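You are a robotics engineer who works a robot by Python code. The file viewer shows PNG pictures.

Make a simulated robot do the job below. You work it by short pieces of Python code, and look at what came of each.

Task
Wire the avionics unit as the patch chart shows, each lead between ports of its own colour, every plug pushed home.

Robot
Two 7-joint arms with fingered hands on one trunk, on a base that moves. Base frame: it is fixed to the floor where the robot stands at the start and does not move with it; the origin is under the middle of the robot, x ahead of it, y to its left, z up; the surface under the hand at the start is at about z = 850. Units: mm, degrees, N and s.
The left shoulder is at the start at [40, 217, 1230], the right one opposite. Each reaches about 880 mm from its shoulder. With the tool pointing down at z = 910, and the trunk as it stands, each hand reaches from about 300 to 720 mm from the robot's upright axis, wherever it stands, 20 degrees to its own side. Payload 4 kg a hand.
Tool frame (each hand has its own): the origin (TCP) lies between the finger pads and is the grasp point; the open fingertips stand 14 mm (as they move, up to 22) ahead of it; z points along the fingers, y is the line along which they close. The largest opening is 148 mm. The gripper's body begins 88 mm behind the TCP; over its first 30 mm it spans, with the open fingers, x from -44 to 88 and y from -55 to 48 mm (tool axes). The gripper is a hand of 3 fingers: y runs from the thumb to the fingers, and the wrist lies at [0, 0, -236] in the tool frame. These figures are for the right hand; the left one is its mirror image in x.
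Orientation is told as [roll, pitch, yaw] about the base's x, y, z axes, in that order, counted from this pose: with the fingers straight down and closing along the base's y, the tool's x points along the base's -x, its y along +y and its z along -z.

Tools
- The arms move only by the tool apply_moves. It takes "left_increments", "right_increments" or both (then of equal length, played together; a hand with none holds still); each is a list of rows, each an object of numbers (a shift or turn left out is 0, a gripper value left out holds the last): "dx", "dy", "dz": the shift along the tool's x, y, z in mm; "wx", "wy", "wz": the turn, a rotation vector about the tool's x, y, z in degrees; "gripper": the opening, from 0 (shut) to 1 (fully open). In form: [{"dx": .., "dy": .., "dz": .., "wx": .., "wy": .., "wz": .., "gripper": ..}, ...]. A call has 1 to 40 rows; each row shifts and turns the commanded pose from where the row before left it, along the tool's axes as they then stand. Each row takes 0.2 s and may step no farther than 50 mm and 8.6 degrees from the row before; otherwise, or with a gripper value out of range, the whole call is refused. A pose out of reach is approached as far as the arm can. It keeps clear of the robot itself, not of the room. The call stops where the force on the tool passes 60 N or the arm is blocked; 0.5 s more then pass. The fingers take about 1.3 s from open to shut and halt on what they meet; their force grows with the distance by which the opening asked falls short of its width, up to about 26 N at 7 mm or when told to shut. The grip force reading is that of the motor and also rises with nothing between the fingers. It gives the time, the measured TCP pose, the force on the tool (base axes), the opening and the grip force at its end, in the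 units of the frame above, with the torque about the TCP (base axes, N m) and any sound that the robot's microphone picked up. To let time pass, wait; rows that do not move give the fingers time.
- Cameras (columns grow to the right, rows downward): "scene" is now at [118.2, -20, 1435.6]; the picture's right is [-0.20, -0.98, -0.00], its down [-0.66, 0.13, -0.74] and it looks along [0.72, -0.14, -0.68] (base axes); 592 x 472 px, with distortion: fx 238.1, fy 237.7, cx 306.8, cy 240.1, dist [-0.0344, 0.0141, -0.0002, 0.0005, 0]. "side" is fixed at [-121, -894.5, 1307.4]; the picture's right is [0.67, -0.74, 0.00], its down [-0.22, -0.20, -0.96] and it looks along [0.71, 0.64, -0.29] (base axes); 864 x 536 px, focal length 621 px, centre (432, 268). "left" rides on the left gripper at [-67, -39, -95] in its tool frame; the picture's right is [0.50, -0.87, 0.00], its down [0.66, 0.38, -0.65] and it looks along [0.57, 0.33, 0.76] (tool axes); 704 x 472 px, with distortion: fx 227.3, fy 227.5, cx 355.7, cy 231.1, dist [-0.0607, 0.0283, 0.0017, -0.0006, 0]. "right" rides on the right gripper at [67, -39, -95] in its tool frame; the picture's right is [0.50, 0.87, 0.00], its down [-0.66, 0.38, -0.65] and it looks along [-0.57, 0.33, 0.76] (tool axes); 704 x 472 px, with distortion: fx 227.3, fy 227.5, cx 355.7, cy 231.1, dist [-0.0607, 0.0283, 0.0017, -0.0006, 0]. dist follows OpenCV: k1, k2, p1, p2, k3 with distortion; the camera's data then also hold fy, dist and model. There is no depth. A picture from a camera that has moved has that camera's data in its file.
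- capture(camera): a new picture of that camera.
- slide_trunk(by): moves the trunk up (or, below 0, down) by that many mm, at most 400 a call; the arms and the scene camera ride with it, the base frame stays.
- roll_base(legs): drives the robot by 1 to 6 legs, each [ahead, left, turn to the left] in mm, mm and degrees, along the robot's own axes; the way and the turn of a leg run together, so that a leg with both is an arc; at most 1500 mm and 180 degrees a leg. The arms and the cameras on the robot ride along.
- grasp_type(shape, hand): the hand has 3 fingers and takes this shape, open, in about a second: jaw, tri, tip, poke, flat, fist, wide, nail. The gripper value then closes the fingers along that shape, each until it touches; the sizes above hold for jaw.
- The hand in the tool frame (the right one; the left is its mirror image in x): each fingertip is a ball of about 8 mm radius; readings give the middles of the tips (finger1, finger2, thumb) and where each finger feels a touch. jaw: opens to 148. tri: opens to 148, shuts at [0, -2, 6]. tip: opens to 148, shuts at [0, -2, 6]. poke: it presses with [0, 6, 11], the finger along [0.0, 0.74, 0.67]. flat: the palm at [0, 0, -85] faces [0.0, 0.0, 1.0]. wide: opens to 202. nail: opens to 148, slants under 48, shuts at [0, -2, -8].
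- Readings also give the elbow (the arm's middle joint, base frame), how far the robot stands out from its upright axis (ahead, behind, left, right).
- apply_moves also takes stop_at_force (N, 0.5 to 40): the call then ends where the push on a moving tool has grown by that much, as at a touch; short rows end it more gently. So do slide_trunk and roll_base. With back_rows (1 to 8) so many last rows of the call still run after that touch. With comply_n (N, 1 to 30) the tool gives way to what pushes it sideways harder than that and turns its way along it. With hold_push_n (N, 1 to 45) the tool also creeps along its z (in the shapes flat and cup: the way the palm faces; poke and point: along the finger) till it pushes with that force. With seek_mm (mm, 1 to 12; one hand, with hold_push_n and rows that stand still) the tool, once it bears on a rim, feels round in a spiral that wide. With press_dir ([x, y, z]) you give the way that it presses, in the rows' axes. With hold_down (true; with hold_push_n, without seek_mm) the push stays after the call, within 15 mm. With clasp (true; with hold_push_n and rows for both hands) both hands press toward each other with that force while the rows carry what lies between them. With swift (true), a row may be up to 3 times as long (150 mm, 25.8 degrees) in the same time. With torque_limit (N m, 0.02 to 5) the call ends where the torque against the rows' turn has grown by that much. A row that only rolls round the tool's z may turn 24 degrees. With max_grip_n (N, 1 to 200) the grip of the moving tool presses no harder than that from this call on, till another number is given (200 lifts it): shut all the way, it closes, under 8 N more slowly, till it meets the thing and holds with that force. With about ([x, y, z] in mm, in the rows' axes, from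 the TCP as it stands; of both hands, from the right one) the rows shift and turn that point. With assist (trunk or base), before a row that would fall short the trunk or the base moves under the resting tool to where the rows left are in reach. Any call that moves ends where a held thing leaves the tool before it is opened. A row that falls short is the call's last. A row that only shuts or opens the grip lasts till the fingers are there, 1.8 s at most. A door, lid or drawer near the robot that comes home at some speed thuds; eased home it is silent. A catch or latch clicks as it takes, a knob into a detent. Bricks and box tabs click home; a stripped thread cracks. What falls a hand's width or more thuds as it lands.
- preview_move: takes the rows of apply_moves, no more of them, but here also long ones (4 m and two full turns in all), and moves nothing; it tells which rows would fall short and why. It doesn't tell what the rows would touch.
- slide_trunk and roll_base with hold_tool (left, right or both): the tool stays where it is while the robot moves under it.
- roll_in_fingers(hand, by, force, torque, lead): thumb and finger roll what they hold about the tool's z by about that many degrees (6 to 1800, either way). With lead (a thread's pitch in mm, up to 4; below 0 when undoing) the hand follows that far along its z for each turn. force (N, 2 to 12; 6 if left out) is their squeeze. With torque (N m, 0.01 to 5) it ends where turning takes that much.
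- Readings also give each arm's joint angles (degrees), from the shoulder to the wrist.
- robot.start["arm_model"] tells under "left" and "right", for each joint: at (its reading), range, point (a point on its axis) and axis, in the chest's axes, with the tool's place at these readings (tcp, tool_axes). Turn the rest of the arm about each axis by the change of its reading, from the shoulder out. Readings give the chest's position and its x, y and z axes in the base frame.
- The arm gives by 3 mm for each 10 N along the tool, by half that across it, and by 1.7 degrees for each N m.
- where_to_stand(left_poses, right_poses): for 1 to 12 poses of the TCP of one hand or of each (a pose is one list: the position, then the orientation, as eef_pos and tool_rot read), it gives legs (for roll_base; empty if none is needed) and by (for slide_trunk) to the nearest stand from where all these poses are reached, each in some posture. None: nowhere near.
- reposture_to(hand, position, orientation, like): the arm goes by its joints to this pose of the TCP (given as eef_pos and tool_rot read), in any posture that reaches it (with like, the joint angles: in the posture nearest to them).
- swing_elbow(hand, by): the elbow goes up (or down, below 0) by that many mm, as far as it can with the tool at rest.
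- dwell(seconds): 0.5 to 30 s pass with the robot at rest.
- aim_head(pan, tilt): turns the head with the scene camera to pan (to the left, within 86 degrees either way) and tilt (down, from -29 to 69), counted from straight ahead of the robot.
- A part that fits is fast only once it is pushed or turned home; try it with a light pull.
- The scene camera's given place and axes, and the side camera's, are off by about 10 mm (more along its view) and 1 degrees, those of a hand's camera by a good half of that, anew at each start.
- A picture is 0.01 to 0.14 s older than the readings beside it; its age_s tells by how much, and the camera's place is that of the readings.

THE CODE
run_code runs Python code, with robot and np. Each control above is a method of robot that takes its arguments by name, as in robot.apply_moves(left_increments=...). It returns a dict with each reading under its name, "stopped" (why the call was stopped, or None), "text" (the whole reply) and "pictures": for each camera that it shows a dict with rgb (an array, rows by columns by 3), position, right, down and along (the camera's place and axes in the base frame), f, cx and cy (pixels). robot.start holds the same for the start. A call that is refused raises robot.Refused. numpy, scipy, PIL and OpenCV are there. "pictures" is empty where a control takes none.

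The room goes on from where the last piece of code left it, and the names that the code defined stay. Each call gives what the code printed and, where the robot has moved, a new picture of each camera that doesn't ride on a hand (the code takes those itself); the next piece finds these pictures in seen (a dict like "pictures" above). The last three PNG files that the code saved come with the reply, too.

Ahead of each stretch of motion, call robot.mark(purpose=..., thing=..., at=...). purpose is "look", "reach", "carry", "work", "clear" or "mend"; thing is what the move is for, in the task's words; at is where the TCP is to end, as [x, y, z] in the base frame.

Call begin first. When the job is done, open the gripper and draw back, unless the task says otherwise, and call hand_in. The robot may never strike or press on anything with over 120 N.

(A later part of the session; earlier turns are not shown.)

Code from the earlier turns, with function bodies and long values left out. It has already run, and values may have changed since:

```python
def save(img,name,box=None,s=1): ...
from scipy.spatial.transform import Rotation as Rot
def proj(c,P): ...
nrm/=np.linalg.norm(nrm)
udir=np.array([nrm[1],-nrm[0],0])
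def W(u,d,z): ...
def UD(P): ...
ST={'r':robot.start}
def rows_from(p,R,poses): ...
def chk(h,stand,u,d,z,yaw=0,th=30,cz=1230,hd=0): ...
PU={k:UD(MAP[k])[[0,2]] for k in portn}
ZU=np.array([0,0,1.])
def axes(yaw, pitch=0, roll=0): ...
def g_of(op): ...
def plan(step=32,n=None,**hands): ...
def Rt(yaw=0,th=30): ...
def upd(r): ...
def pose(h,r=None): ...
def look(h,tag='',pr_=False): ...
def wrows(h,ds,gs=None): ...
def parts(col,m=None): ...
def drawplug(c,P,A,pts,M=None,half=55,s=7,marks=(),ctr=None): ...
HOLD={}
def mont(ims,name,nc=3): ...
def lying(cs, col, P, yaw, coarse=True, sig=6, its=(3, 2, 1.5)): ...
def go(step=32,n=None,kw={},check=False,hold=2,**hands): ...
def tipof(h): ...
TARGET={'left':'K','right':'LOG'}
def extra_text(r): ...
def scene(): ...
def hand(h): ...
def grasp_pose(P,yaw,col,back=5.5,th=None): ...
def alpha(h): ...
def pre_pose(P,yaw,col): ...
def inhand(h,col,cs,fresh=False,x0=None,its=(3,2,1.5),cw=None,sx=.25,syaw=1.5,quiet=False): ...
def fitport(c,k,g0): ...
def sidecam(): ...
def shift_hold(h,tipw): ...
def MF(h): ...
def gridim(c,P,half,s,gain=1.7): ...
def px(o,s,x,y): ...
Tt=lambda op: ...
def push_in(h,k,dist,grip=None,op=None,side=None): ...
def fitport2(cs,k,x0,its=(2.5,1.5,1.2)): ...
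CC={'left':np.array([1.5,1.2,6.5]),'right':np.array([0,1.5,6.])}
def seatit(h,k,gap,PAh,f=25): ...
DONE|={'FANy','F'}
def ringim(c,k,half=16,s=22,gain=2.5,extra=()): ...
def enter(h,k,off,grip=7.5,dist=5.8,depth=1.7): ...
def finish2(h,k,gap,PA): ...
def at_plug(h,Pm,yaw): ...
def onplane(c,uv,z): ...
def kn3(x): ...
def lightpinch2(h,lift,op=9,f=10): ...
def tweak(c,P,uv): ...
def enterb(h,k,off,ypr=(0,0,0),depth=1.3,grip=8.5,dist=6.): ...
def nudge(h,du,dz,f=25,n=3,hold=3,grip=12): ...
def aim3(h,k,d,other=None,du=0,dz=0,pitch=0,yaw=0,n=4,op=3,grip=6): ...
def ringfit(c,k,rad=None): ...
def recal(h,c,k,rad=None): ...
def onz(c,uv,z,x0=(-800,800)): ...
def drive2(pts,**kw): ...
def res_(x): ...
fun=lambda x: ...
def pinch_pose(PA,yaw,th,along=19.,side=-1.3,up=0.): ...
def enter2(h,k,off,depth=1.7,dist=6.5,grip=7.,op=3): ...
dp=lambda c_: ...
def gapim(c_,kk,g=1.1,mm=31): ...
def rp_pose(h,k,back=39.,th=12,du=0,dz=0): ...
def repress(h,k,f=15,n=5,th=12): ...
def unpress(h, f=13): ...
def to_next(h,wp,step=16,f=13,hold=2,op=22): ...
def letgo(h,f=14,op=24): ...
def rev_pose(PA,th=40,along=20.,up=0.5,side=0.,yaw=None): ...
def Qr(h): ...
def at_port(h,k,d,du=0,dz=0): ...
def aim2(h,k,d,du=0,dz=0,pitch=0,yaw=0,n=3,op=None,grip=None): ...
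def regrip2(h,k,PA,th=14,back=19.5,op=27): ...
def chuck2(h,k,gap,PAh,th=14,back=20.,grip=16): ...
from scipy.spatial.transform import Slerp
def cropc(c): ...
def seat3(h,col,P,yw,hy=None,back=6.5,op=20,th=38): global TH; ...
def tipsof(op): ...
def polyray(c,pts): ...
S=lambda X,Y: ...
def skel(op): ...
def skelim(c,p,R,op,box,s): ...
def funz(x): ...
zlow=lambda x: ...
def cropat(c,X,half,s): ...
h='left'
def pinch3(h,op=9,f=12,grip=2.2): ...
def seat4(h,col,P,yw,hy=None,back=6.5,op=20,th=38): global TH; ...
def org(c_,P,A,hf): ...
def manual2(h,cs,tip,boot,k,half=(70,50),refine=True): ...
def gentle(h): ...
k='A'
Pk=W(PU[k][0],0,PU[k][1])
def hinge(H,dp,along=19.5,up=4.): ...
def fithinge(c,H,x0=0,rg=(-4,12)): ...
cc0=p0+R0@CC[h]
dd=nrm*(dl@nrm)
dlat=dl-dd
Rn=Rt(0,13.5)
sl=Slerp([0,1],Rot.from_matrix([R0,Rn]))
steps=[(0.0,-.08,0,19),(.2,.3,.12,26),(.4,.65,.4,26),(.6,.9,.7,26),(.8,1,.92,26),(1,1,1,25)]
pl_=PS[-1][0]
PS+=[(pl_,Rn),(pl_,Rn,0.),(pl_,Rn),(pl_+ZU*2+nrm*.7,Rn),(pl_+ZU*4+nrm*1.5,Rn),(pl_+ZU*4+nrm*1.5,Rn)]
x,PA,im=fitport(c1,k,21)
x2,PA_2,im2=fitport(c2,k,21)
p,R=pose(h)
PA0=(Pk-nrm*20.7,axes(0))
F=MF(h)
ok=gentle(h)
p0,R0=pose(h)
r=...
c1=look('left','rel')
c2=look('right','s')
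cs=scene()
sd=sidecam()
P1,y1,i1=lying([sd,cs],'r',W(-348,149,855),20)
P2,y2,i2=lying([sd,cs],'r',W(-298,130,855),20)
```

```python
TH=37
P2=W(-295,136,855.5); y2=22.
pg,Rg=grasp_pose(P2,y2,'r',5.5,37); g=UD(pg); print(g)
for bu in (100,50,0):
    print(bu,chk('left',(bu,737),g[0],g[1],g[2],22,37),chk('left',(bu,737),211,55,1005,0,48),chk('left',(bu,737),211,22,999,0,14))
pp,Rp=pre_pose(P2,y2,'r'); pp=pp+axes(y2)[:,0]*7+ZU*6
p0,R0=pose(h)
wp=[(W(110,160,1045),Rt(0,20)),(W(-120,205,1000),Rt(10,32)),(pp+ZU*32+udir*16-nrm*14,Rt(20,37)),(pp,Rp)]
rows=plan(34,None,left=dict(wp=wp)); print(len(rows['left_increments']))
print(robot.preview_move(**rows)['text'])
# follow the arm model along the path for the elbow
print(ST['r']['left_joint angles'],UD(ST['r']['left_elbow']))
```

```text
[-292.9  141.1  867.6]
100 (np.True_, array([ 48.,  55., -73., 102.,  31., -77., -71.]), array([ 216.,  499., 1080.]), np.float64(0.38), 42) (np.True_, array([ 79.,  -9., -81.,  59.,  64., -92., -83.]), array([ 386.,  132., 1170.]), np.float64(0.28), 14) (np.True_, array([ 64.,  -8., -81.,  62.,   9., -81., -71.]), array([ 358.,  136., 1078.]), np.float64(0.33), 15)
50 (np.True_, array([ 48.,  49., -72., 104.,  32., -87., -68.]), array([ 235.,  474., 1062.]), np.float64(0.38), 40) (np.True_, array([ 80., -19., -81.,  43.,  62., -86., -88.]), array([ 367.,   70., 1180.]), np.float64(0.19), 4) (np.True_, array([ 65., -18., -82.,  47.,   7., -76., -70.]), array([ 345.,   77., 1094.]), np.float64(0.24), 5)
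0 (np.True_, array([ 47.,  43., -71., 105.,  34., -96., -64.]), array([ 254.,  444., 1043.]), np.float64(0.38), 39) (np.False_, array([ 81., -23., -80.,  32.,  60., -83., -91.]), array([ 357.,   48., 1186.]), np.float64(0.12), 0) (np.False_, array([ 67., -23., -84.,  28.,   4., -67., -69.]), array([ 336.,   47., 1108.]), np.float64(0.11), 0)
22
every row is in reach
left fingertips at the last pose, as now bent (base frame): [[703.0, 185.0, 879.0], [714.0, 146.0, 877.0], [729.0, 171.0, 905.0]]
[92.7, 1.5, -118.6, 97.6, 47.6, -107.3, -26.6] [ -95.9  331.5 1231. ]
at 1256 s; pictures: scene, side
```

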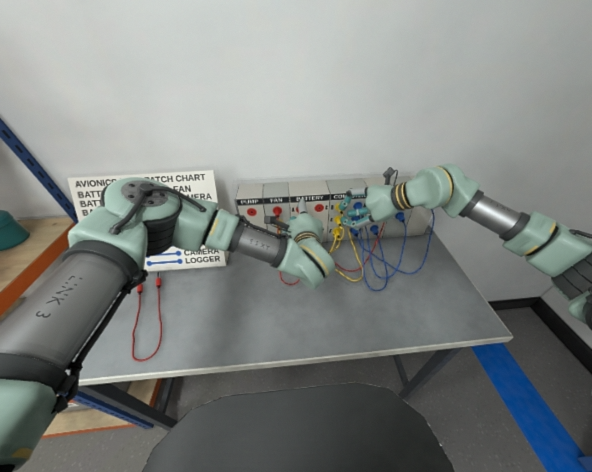

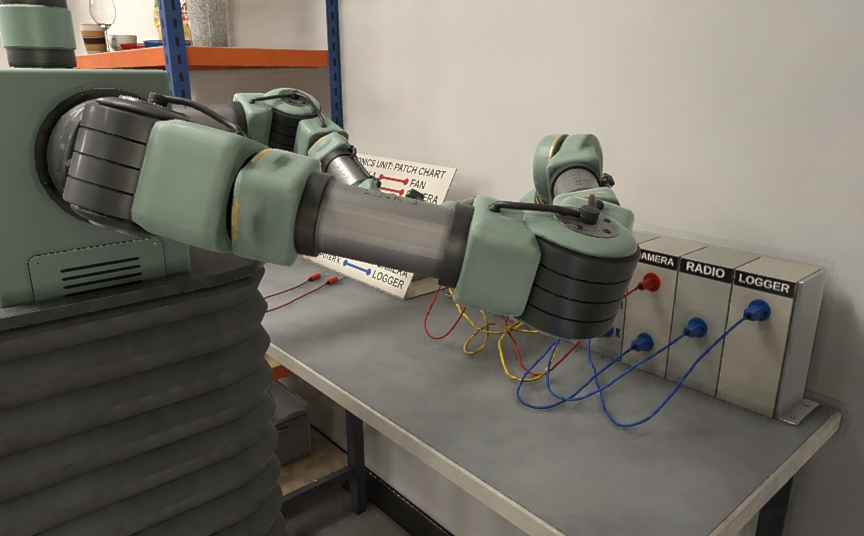

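```python
robot.mark(purpose='reach',thing='red plug for BATTERY C',at=list(pg))
pr_,Rr_=pose('right')
r=go(32,kw=dict(max_grip_n=3),left=dict(wp=wp,op=21,when=(.4,1)),right=dict(wp=[(pr_+udir*62,Rr_)])); hand(h); print(extra_text(r)); print(r['left_joint angles'],UD(r['left_elbow']))
c1=look('left','pre'); P2b,y2b,ims=lying([c1],'r',P2,y2,coarse=False,its=(6,4,3,2,1.5)); mont(ims,'a.png'); save(c1['rgb'],'l.png',s=2)
```

```text
tips [[-15.6, 9.7, 6.6], [16.4, 8.7, 5.9], [-0.2, -17.5, 6.1]] touch None gf 0.2 F [0.7, -0.8, 0.3] 
[]
[84.2, 55.5, -121.6, 110.8, 34.1, -78.7, -43.6] [-400.8  471.5 1192.1]
lying r [-294.8  137.6  855.5] 19.3 n [103]
at 1262 s; pictures: scene, side, a.png, l.png
```

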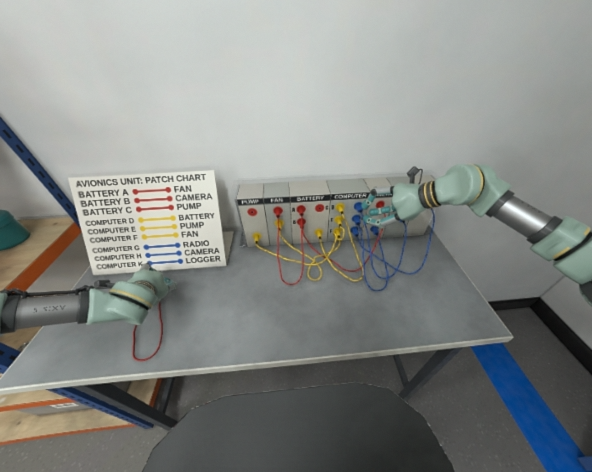

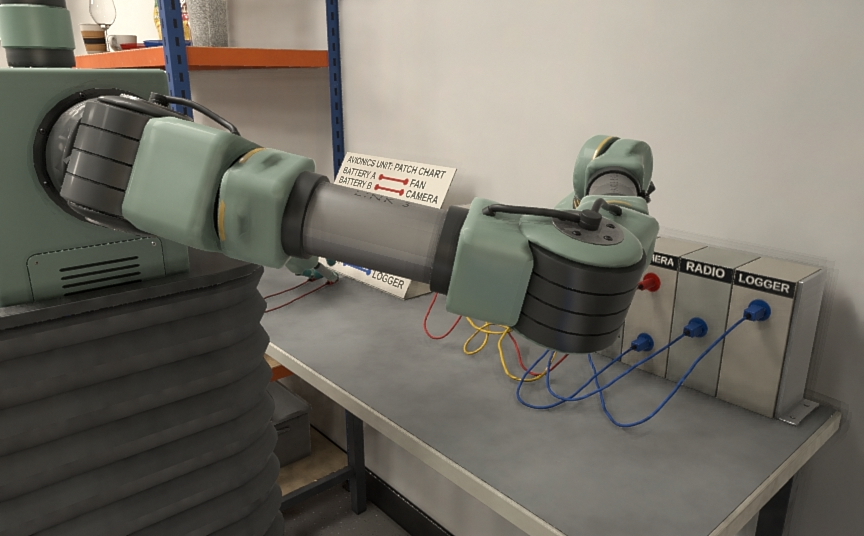

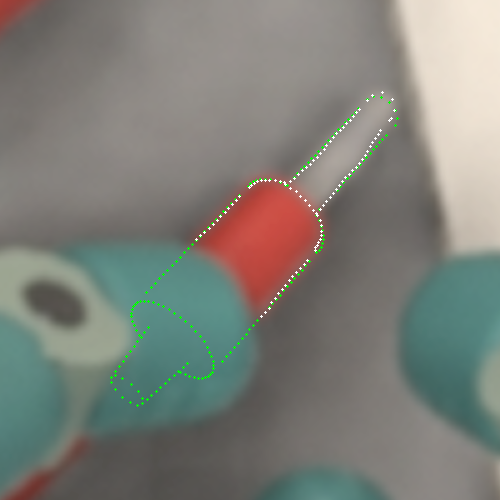

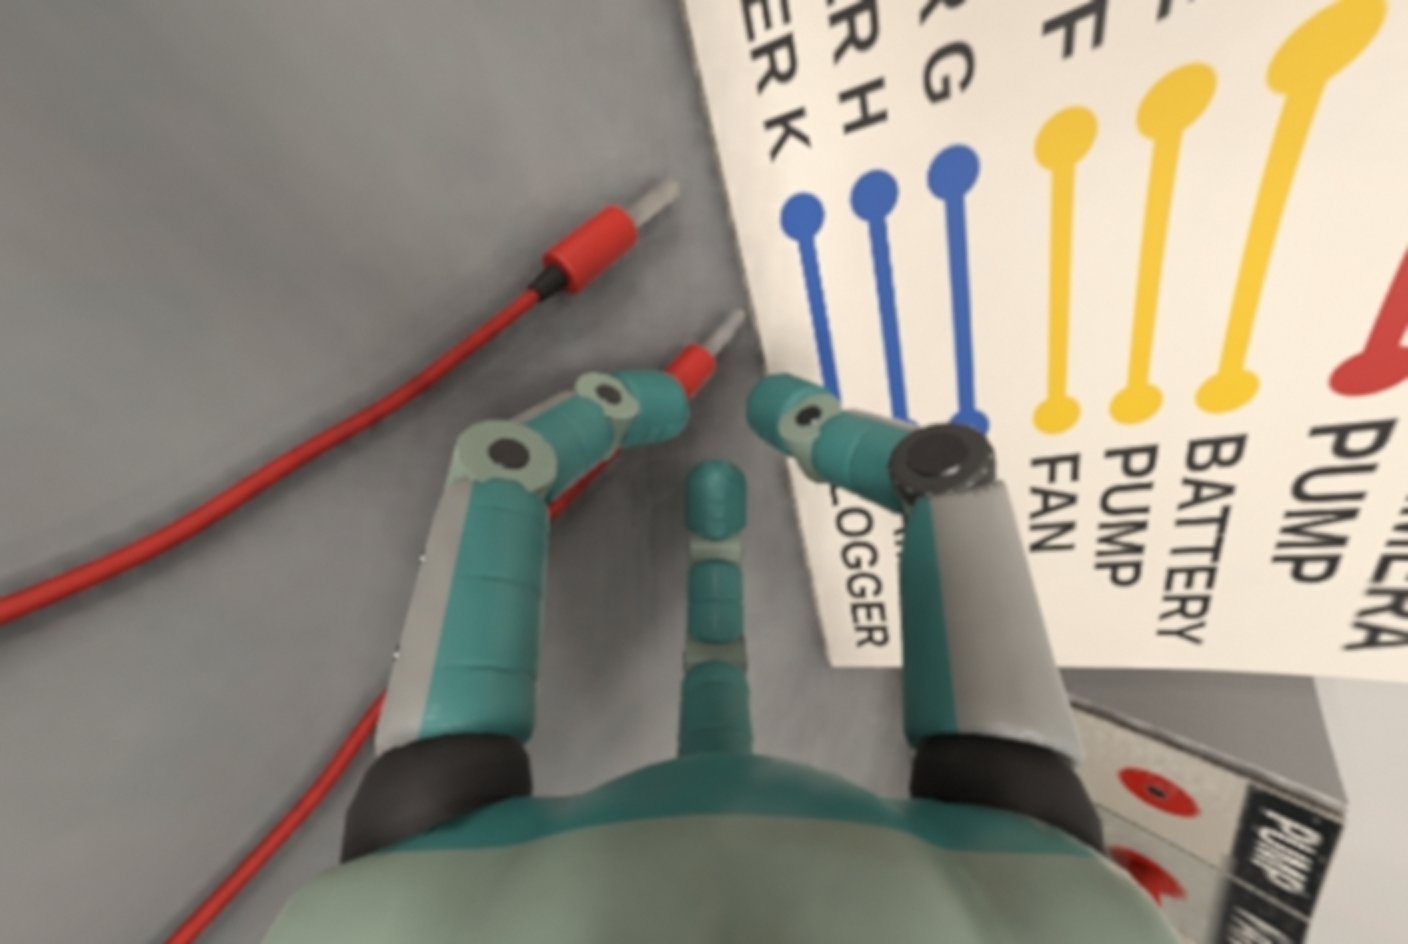

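```python
ok,ims=seat4(h,'r',P2b,y2b,back=6.5,th=37)
k='C'; Pk=W(PU[k][0],0,PU[k][1]); O_=np.array([PU[k][0],0,PU[k][1]]); TARGET[h]=k
if ok:
    free=pinch3(h,op=8.5); print('thumb free',free)
    robot.mark(purpose='carry',thing='red plug for BATTERY C',at=list(W(211,60,1005)))
    r=upd(robot.apply_moves(**{h+'_increments':wrows(h,[ZU*7,ZU*7,ZU*6,0*ZU])},max_grip_n=1.5)); hand(h)
    c=look(h,'held'); ims+=inhand(h,'r',[c],fresh=True); alpha(h); print(UD(pose(h)[0]))
mont(ims,'a.png',2)
```

```text
lying r [-295.8  137.2  855.5] 19.6 n [132]
seat: plug from pinch [ 6.3 -0.2 -2.9] z 0.8
 tips [[-16.1, 8.0, 6.2], [15.8, 8.2, 5.7], [-0.2, -17.5, 6.1]] touch [[-18.0, 15.2, 10.0], [18.0, 14.9, 11.2], None] gf 0.0 F [-0.9, -0.4, 3.7] 
 tips [[-16.9, 7.1, 4.5], [15.2, 6.7, 5.4], [-0.2, -17.5, 6.1]] touch [[-19.1, 13.8, 10.6], [17.5, 13.6, 10.4], None] gf 0.1 F [-1.9, 1.5, 11.6] 
 tips [[-13.3, 3.6, 5.3], [12.8, 4.3, 5.3], [-0.1, -11.2, 5.3]] touch [[-11.6, 8.2, 8.8], [11.6, 7.3, 8.0], [0.0, -5.8, 10.0]] gf 2.1 F [-1.3, 0.0, 6.1] 
thumb free False
STOPPED: stopped in row 3 (left hand): the held thing left the tool; the commanded pose is now the measured one
 tips [[-12.2, 6.6, 6.4], [13.6, 7.2, 5.6], [-0.1, -13.3, 5.2]] touch [[-7.0, 7.0, 6.8], [6.2, 6.9, 5.6], None] gf 2.2 F [-0.1, 0.4, -0.1] 
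left in tool [ 1.1 -2.2 23.8  0.7  0.2 -0. ] n [104] | tip udz [-308.4   97.8  857.6] ypr [19.9  0.3  0.3]
 tips from plug front (along, side, up) [-19.6   0.6   3.5] thumb [-8.   1.3 20.1] gap 25.8
[-293.3  143.2  870. ]
at 1268 s; pictures: scene, side, a.png
```

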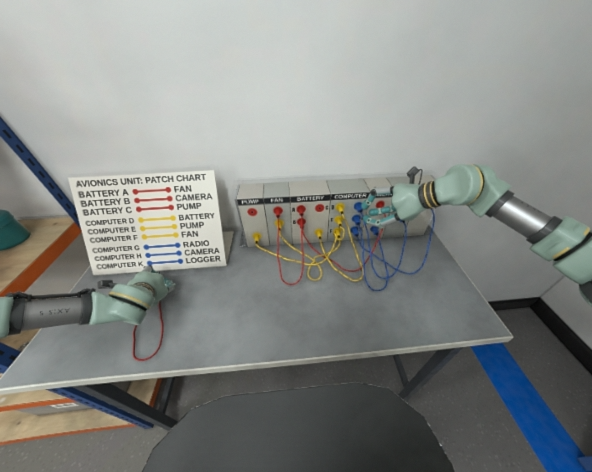

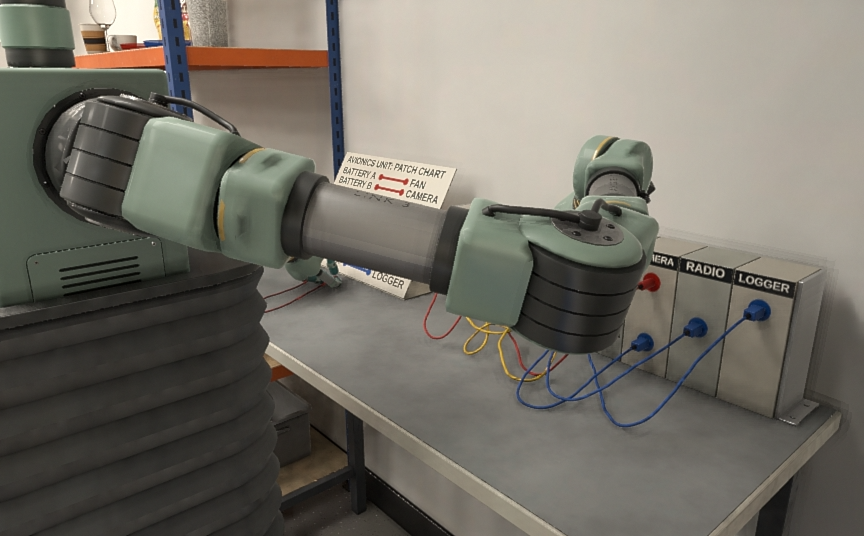

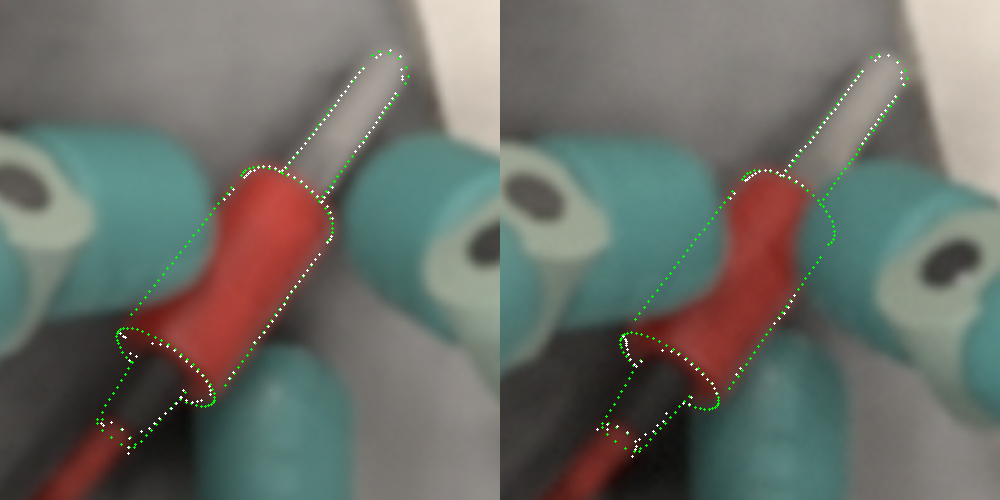

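```python
pE,RE=at_port(h,k,16,dz=-2); p0,R0=pose(h)
wp=[(p0+ZU*28-nrm*10+udir*6,R0),(W(-175,200,950),Rt(10,37)),(W(60,232,990),Rt(-8,38)),(W(188,165,1008),Rt(-6,38)),(pE-nrm*30+ZU*2,RE),(pE,RE)]
r=go(27,kw=dict(max_grip_n=2.1),left=dict(wp=wp)); hand(h); print(extra_text(r),r['left_joint angles'])
c1=look('left','s'); c2=look('right','s')
inhand(h,'r',[c1]); alpha(h); print(UD(tipof(h))-O_)
a=gridim(c1,Pk-nrm*12,35,10,gain=2); b=gridim(c2,Pk-nrm*20,25,14,gain=2)
mont([a,b],'b.png',2)
print(proj(c1,Pk),proj(c2,Pk),proj(c1,tipof(h)),proj(c2,tipof(h)))
p,R=pose(h); H=HOLD[h]; P=p+R@H['P']; A=R@H['A']; o1,o2=org(c1,P,A,70),org(c2,P,A,50)
mont([drawplug(c_,P,A,parts('r'),half=hf,s=s,marks=[Pk]) for c_,hf,s in((c1,70,5),(c2,50,7))],'a.png',2)
```

```text
tips [[-12.2, 6.6, 6.4], [12.8, 6.5, 6.0], [-0.5, -11.7, 4.9]] touch [[-7.0, 8.3, 6.8], [7.1, 7.0, 8.3], None] gf 1.7 F [-0.3, -0.1, -0.8] 
[] [88.5, -5.0, -102.2, 74.1, 62.8, -87.5, -61.5]
left in tool [ 1.2 -4.9 22.1  0.7 15.7  0. ] n [74] | tip udz [ 211.6   15.2 1006. ] ypr [-0.  15.5  0.2]
 tips from plug front (along, side, up) [-18.7   1.1   5.7] thumb [-5.   1.8 17.8] gap 25.0
[ 0.1 15.2  9. ]
origin 350 135 scale 10
origin 281 101 scale 14
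[[393.8 160.1]] [[306.6 107. ]] [[394.4 172.9]] [[299.  119.9]]
at 1276 s; pictures: scene, side, b.png, a.png
```

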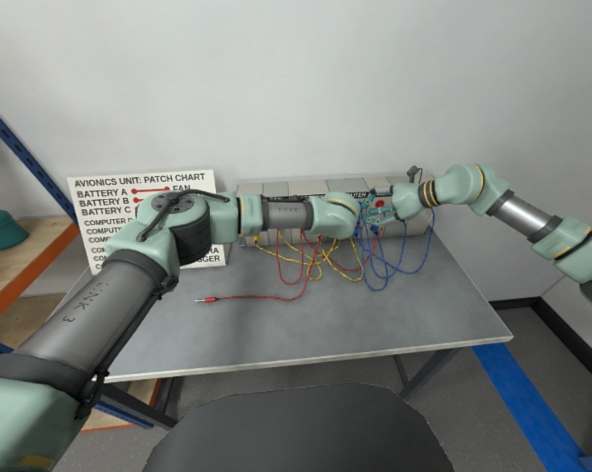

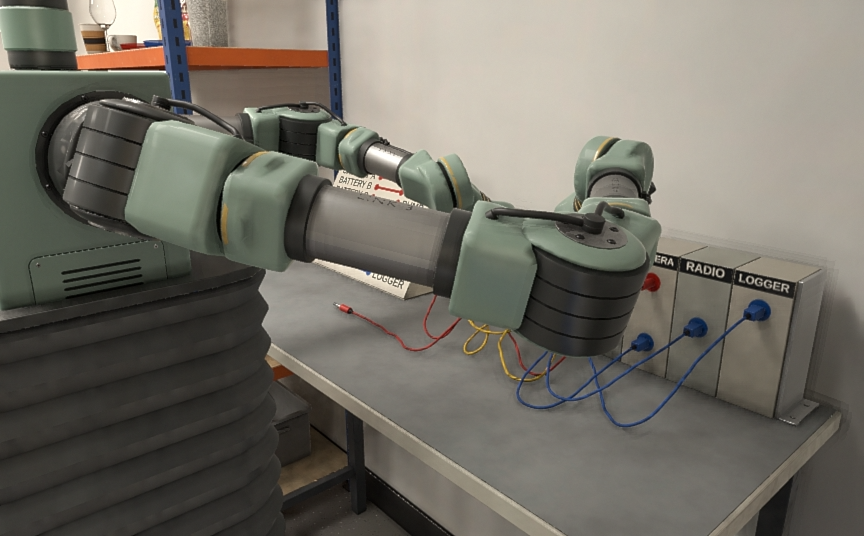

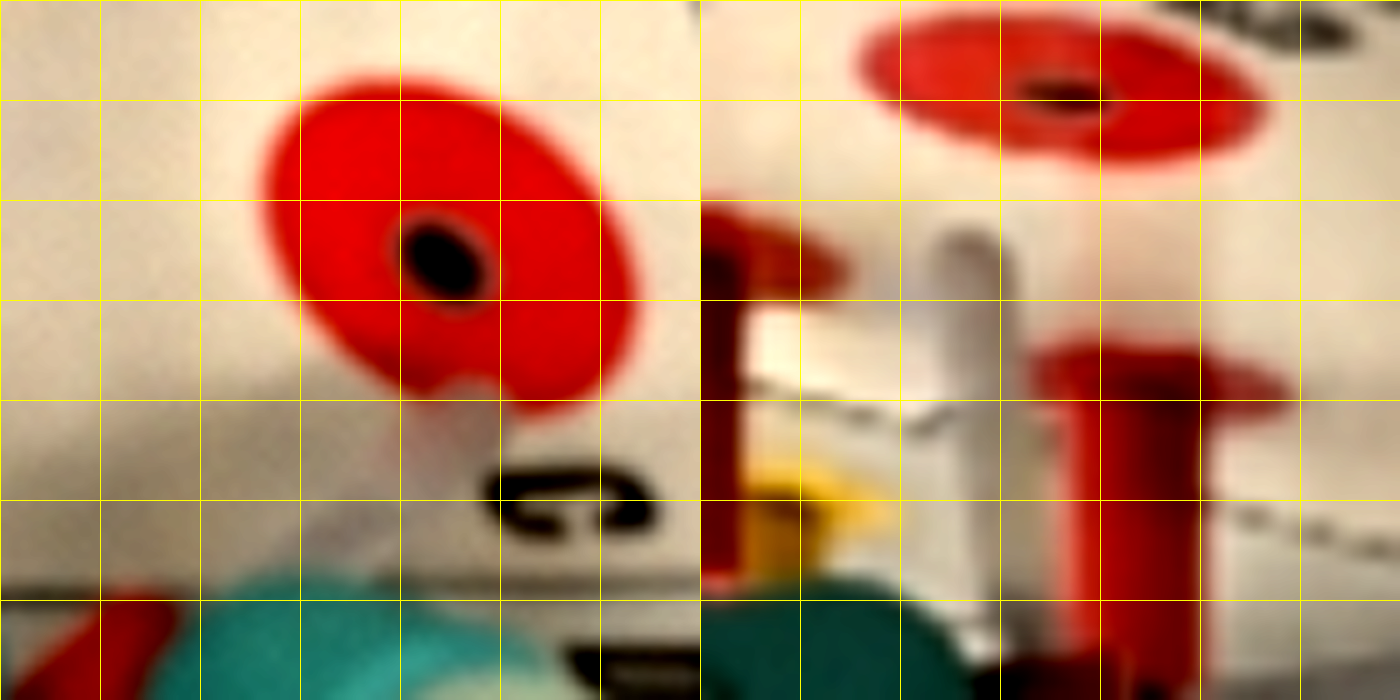

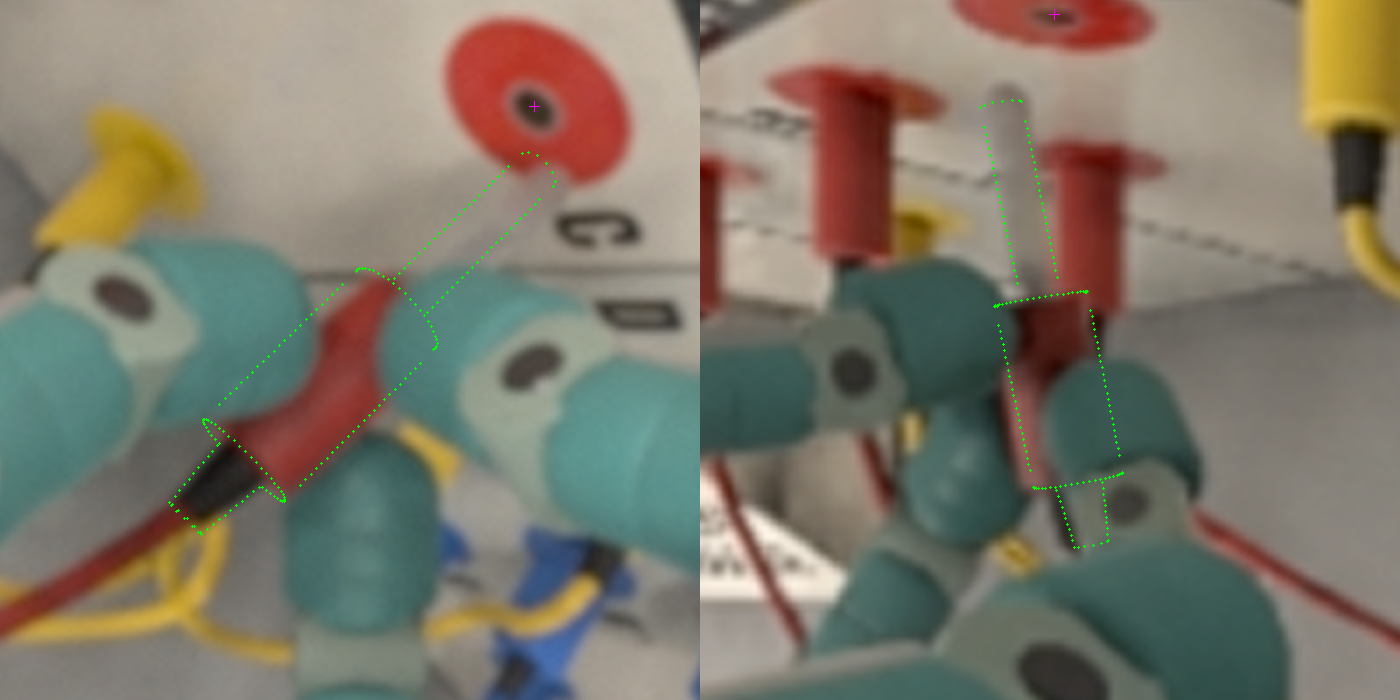

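```python
c1t=tweak(c1,Pk,px((350,135),10,445,262)); c2t=tweak(c2,Pk,px((281,101),14,366,96))
manual2(h,[c1t,c2t],[px((350,135),10,499,395),px((281,101),14,266,230)],[px(o1,5,186,513),px(o2,7,389,548)],k,refine=False)
shift_hold(h,tipof(h)-pose(h)[1]@HOLD[h]['A'][:,0]*1.3)
H0=dict(HOLD[h])
robot.mark(purpose='work',thing='red plug into BATTERY C',at=list(at_port(h,k,-27)[0]))
P_,A_=hinge(H0,1.); HOLD[h]=dict(H0,P=P_,A=A_)
aim2(h,k,6.,dz=0,pitch=2.5,n=3)
c1=look('left','s'); x,P_,A_,im=fithinge(c1,H0); HOLD[h]=dict(H0,P=P_,A=A_); print('hinge',x,UD(tipof(h))-O_)
c2=look('right','s'); c2=tweak(c2,Pk,px((281,101),14,366,96)); p,R=pose(h)
mont([im,drawplug(c2,p+R@P_,R@A_,parts('r'),half=50,s=7,marks=[Pk])],'b.png',2)
```

```text
len 67.1 pitch 15.8 yaw -3.5 [-0.1  0.  -0.1 -0.1] [-0.1  0.1 -0.1 -0.3] tip [ 2.6 12.8 10.3]
 tips from plug front (along, side, up) [-21.5   0.7   5.5] thumb [-7.7  1.9 17.5] gap 25.0
tip-target [ 2.6 12.8 10.3]
 tips [[-12.2, 6.6, 6.4], [12.8, 6.5, 6.0], [-0.5, -11.7, 4.9]] touch [[-6.9, 7.7, 6.7], [6.5, 7.3, 7.2], None] gf 2.4 F [-0.6, 0.5, 0.1] 
hinge [ 0.2  0.6  0.6 -0.4] [ 0.6  7.9 -1.1]
at 1277 s; pictures: scene, side, a.png, b.png
```

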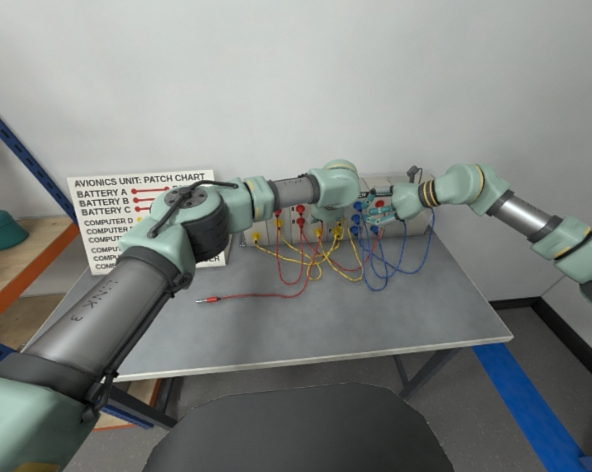

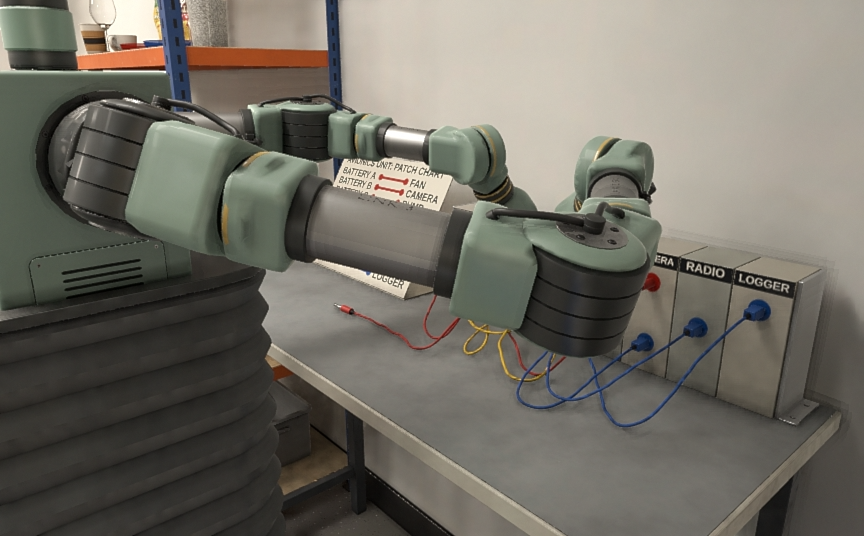

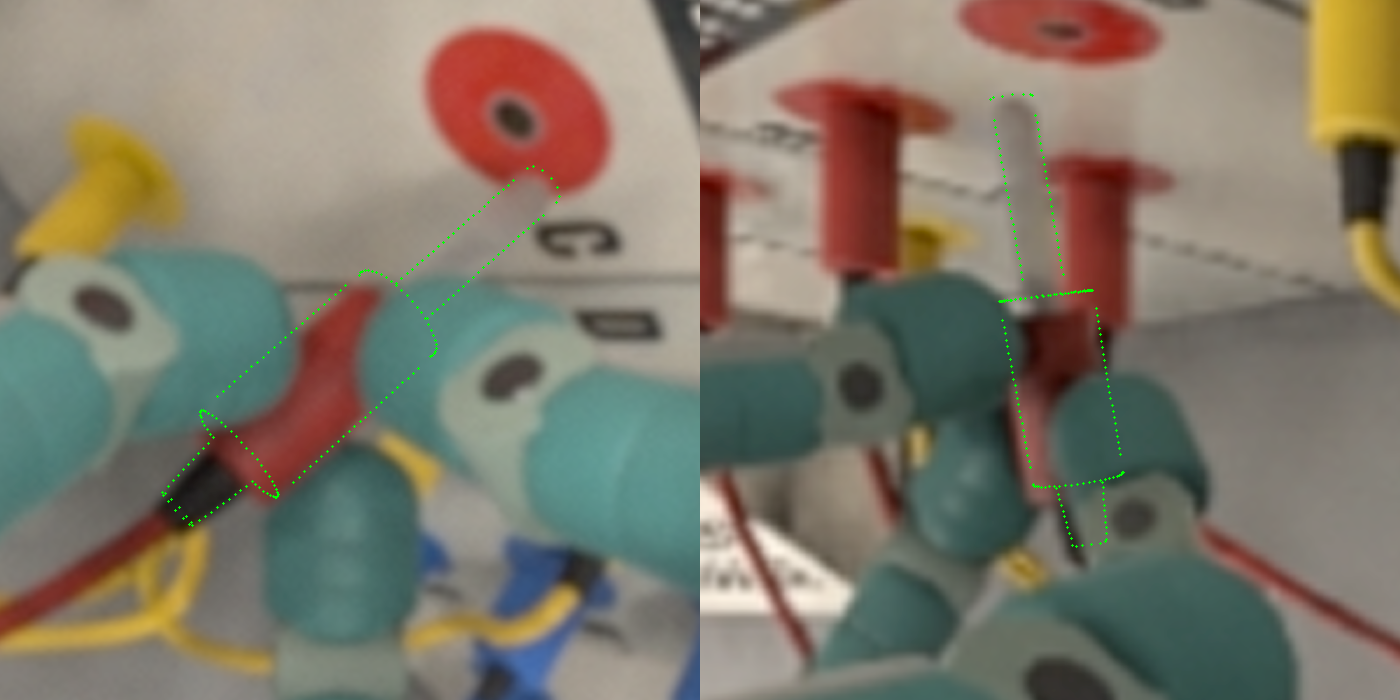

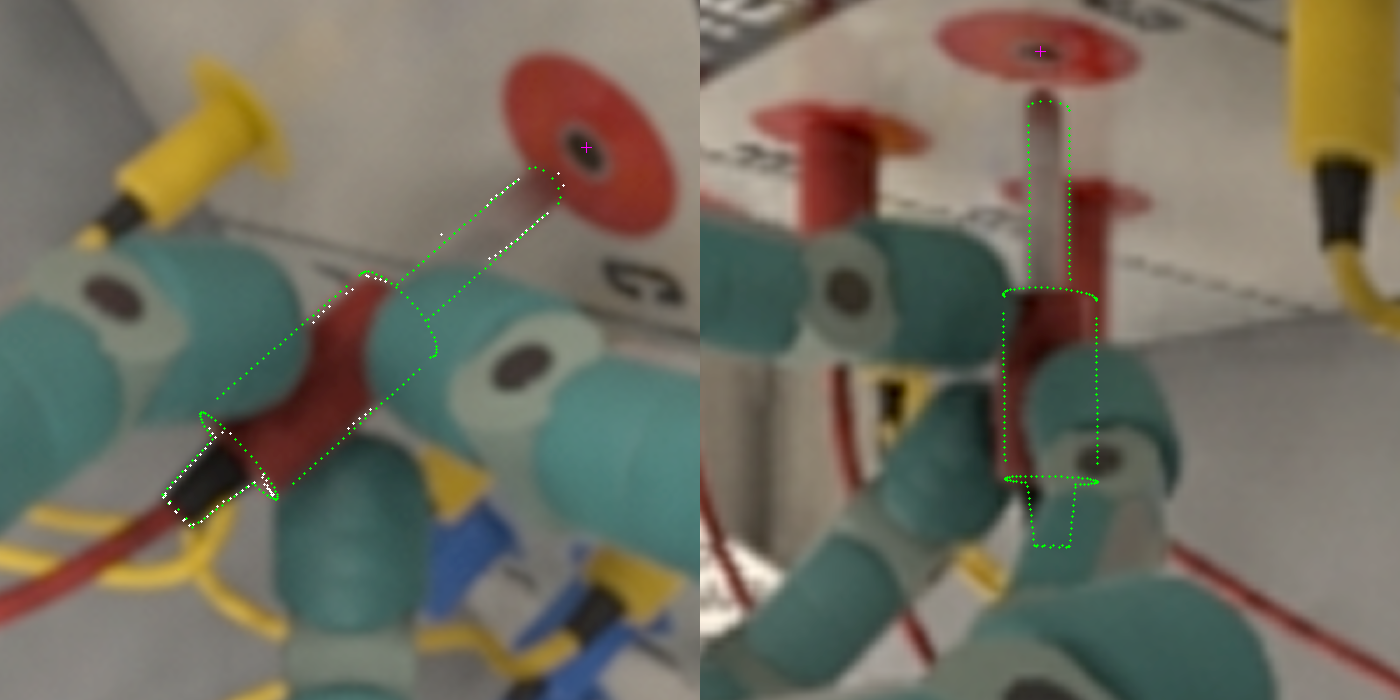

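```python
v=ZU*.5
r=upd(robot.apply_moves(left_increments=wrows(h,[v+nrm*2.5,nrm*3,nrm*2.5,nrm*2.5,nrm*2.5+ZU*.4,nrm*2+ZU*.4,nrm*1.5,0*ZU,0*ZU]))); print(MF(h)); hand(h)
c1=look('left','s'); c2=look('right','s'); c2=tweak(c2,Pk,px((281,101),14,366,96))
x,PA,im=fitport(c1,k,20); x2,PA_2,im2=fitport(c2,k,20); mont([im,im2],'a.png',2)
```

```text
STOPPED: stopped in row 9 (left hand): the held thing left the tool; the commanded pose is now the measured one
[-0.   0.7  0.6]
 tips [[-12.2, 6.6, 6.4], [13.0, 7.1, 5.4], [-0.5, -11.7, 4.9]] touch [[-6.1, 8.2, 7.3], [6.6, 7.9, 7.8], None] gf 1.9 F [-0.8, -0.2, 0.0] 
in port C gap,yaw,pitch,du,dz [19.9  3.1  5.7  0.3  0.1] n 96
in port C gap,yaw,pitch,du,dz [18.6  0.1  2.4  0.   0. ] n 53
at 1279 s; pictures: scene, side, a.png
```

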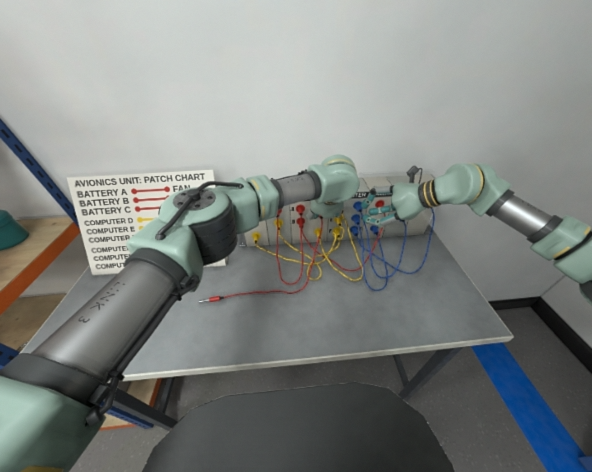

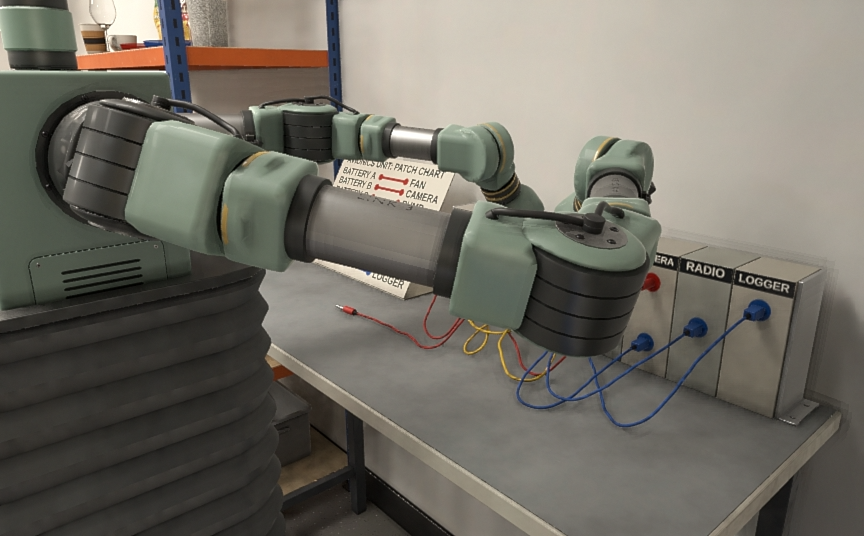

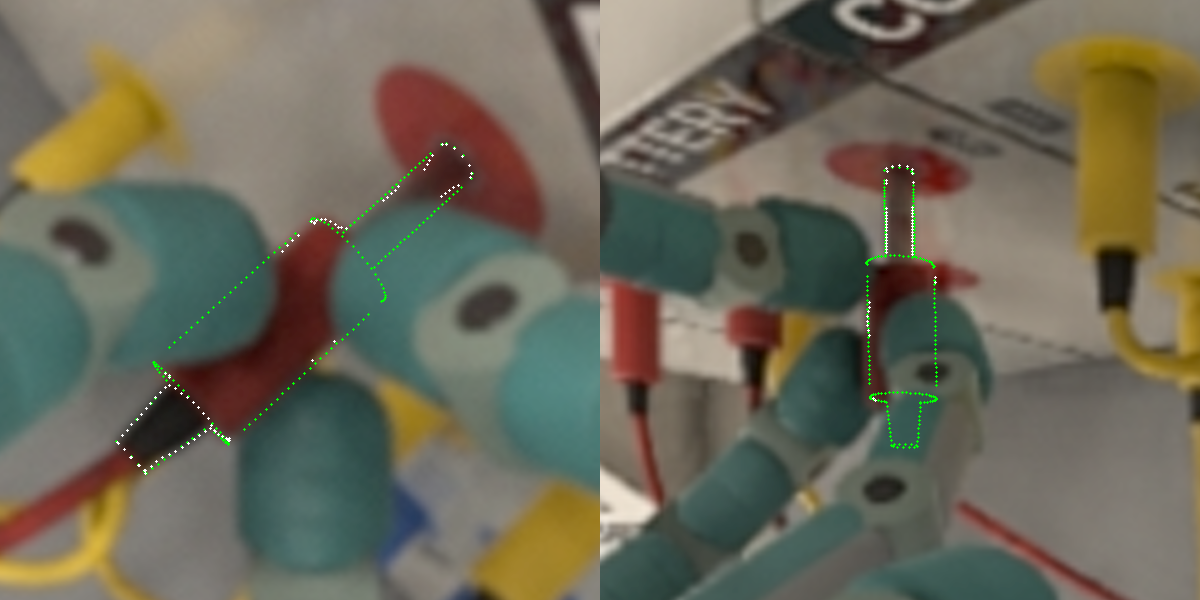

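```python
def quickchuck(h,k,gap,droop=7.5,th=13.5):
    Pk=W(PU[k][0],0,PU[k][1]); p0,R0=pose(h); cc0=p0+R0@CC[h]; Rn=Rt(0,th); ccn=Pk-axes(0,droop)[:,0]*(gap+20.5)
    sl=Slerp([0,1],Rot.from_matrix([R0,Rn])); dl=ccn-cc0; dd=nrm*(dl@nrm); dlat=dl-dd
    n=max(3,int(np.ceil(np.degrees(Rot.from_matrix(R0.T@Rn).magnitude())/8.3)))
    PS=[(p0+nrm*.7,R0,g_of(19))]
    for fr in np.arange(1,n+1)/n:
        R_=sl(fr).as_matrix(); fd=np.interp(fr,[0,.2,.4,.6,.8,1],[0,.3,.65,.9,1,1]); fl=np.interp(fr,[0,.2,.4,.6,.8,1],[0,.12,.4,.7,.92,1])
        PS.append((cc0+dd*fd+dlat*fl-R_@CC[h],R_,g_of(26)))
    q=PS[-1][0]; PS+=[(q,Rn),(q,Rn,0.),(q,Rn),(q+ZU*1+nrm*.7,Rn),(q+ZU*2+nrm*1.5,Rn),(q+ZU*2+nrm*1.5,Rn)]
    r=upd(robot.apply_moves(**{h+'_increments':rows_from(p0,R0,PS)},max_grip_n=14)); hand(h); print(MF(h),extra_text(r))
quickchuck(h,k,20)
c1=look('left','s'); c2=look('right','s'); c2=tweak(c2,Pk,px((281,101),14,366,96))
x,PA,im=fitport(c1,k,21); x2,PA_2,im2=fitport(c2,k,21); mont([im,im2],'a.png',2)
```

```text
tips [[-6.3, 4.2, 4.4], [6.1, 3.3, 5.0], [-0.3, -18.4, 4.7]] touch [[-2.6, 0.2, 3.9], [4.3, -0.7, 3.4], [-0.6, -14.9, 6.5]] gf 9.8 F [-0.2, 1.2, -1.0] 
[-1.2  0.3 -1. ] []
in port C gap,yaw,pitch,du,dz [13.3 -0.  -6.8  0.1  0.1] n 50
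in port C gap,yaw,pitch,du,dz [20.5 -0.6 -1.4 -0.1  0.1] n 86
at 1283 s; pictures: scene, side, a.png
```

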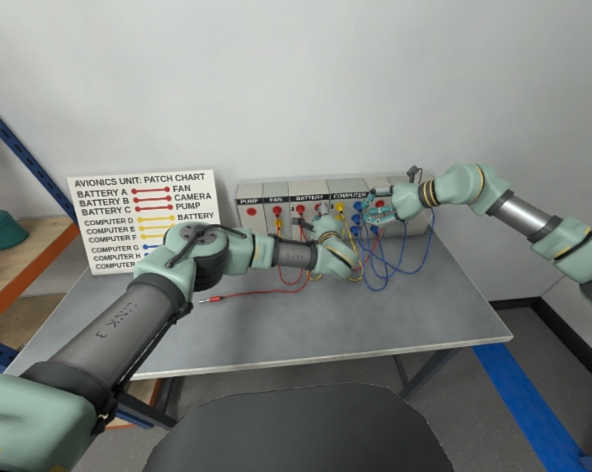

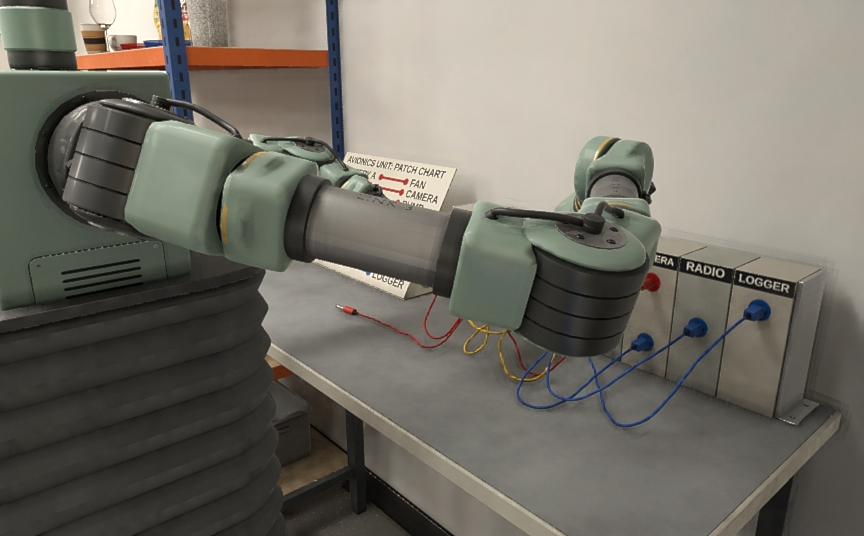

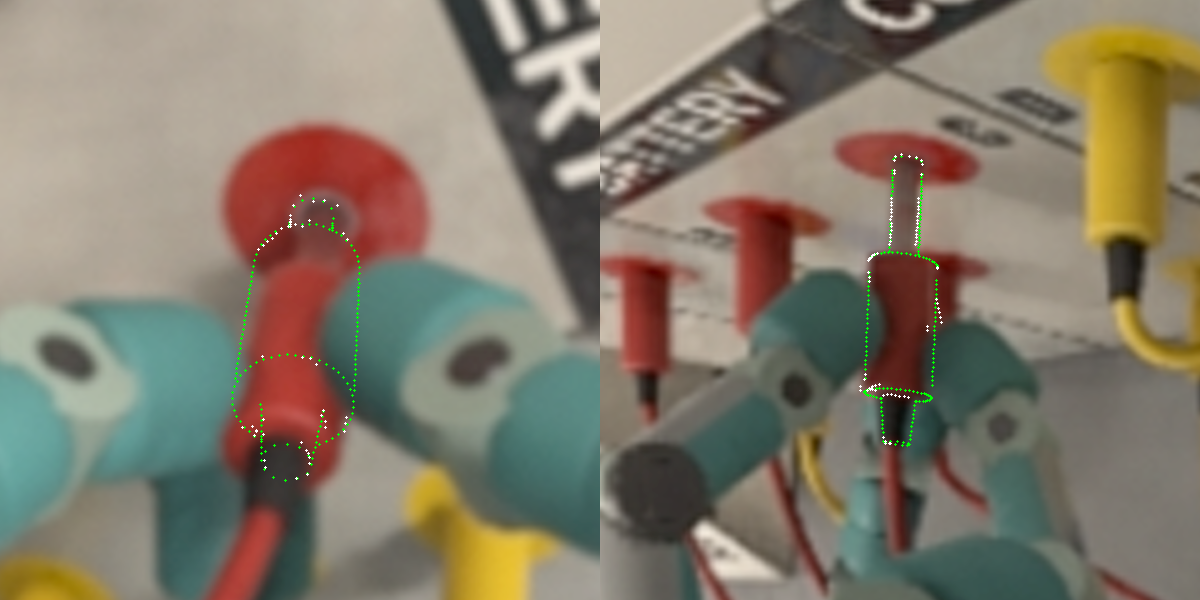

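```python
p,R=pose(h); PA0=(Pk-nrm*20.5,axes(0)); HOLD[h]=dict(col='r',P=R.T@(PA0[0]+ZU*1-p),A=R.T@PA0[1])
r=upd(robot.apply_moves(left_increments=wrows(h,[-ZU*.6+nrm*1.5,nrm*2.5,nrm*2.5,0*ZU,0*ZU]),max_grip_n=22)); print(MF(h)); hand(h)
F=MF(h); sn=False
if F[1]<16 and abs(F[0])<5 and abs(F[2])<6:
    sn=nudge(h,np.clip(F[0]*.3,-1,1),np.clip(F[2]*.4,-2,1.5)+.8,f=25,n=4,hold=6,grip=26); print(sn)
c1=look('left','s'); c2=look('right','s')
mont([gapim(c1,k,mm=40),gapim(c2,k,mm=40)],'a.png',2)
```

```text
[-0.3  7.9  0.2]
 tips [[-5.0, 3.7, 4.2], [5.6, 4.9, 3.9], [0.2, -18.0, 5.1]] touch [[-2.2, 1.0, 3.1], [2.9, 1.4, 3.9], [0.5, -13.4, 6.2]] gf 22.2 F [-7.8, 0.6, -0.1] 
nudge F [-2.4 14.7 -2.6] tip d -26.1 []
 tips [[-4.4, 6.5, 3.2], [4.1, 6.6, 4.4], [-0.1, -16.0, 4.1]] touch [[-2.4, 3.6, 5.2], [0.2, 3.8, 4.1], [-0.3, -12.4, 5.7]] gf 26.2 F [-14.3, 4.2, -2.6] 
False
at 1287 s; pictures: scene, side, a.png
```

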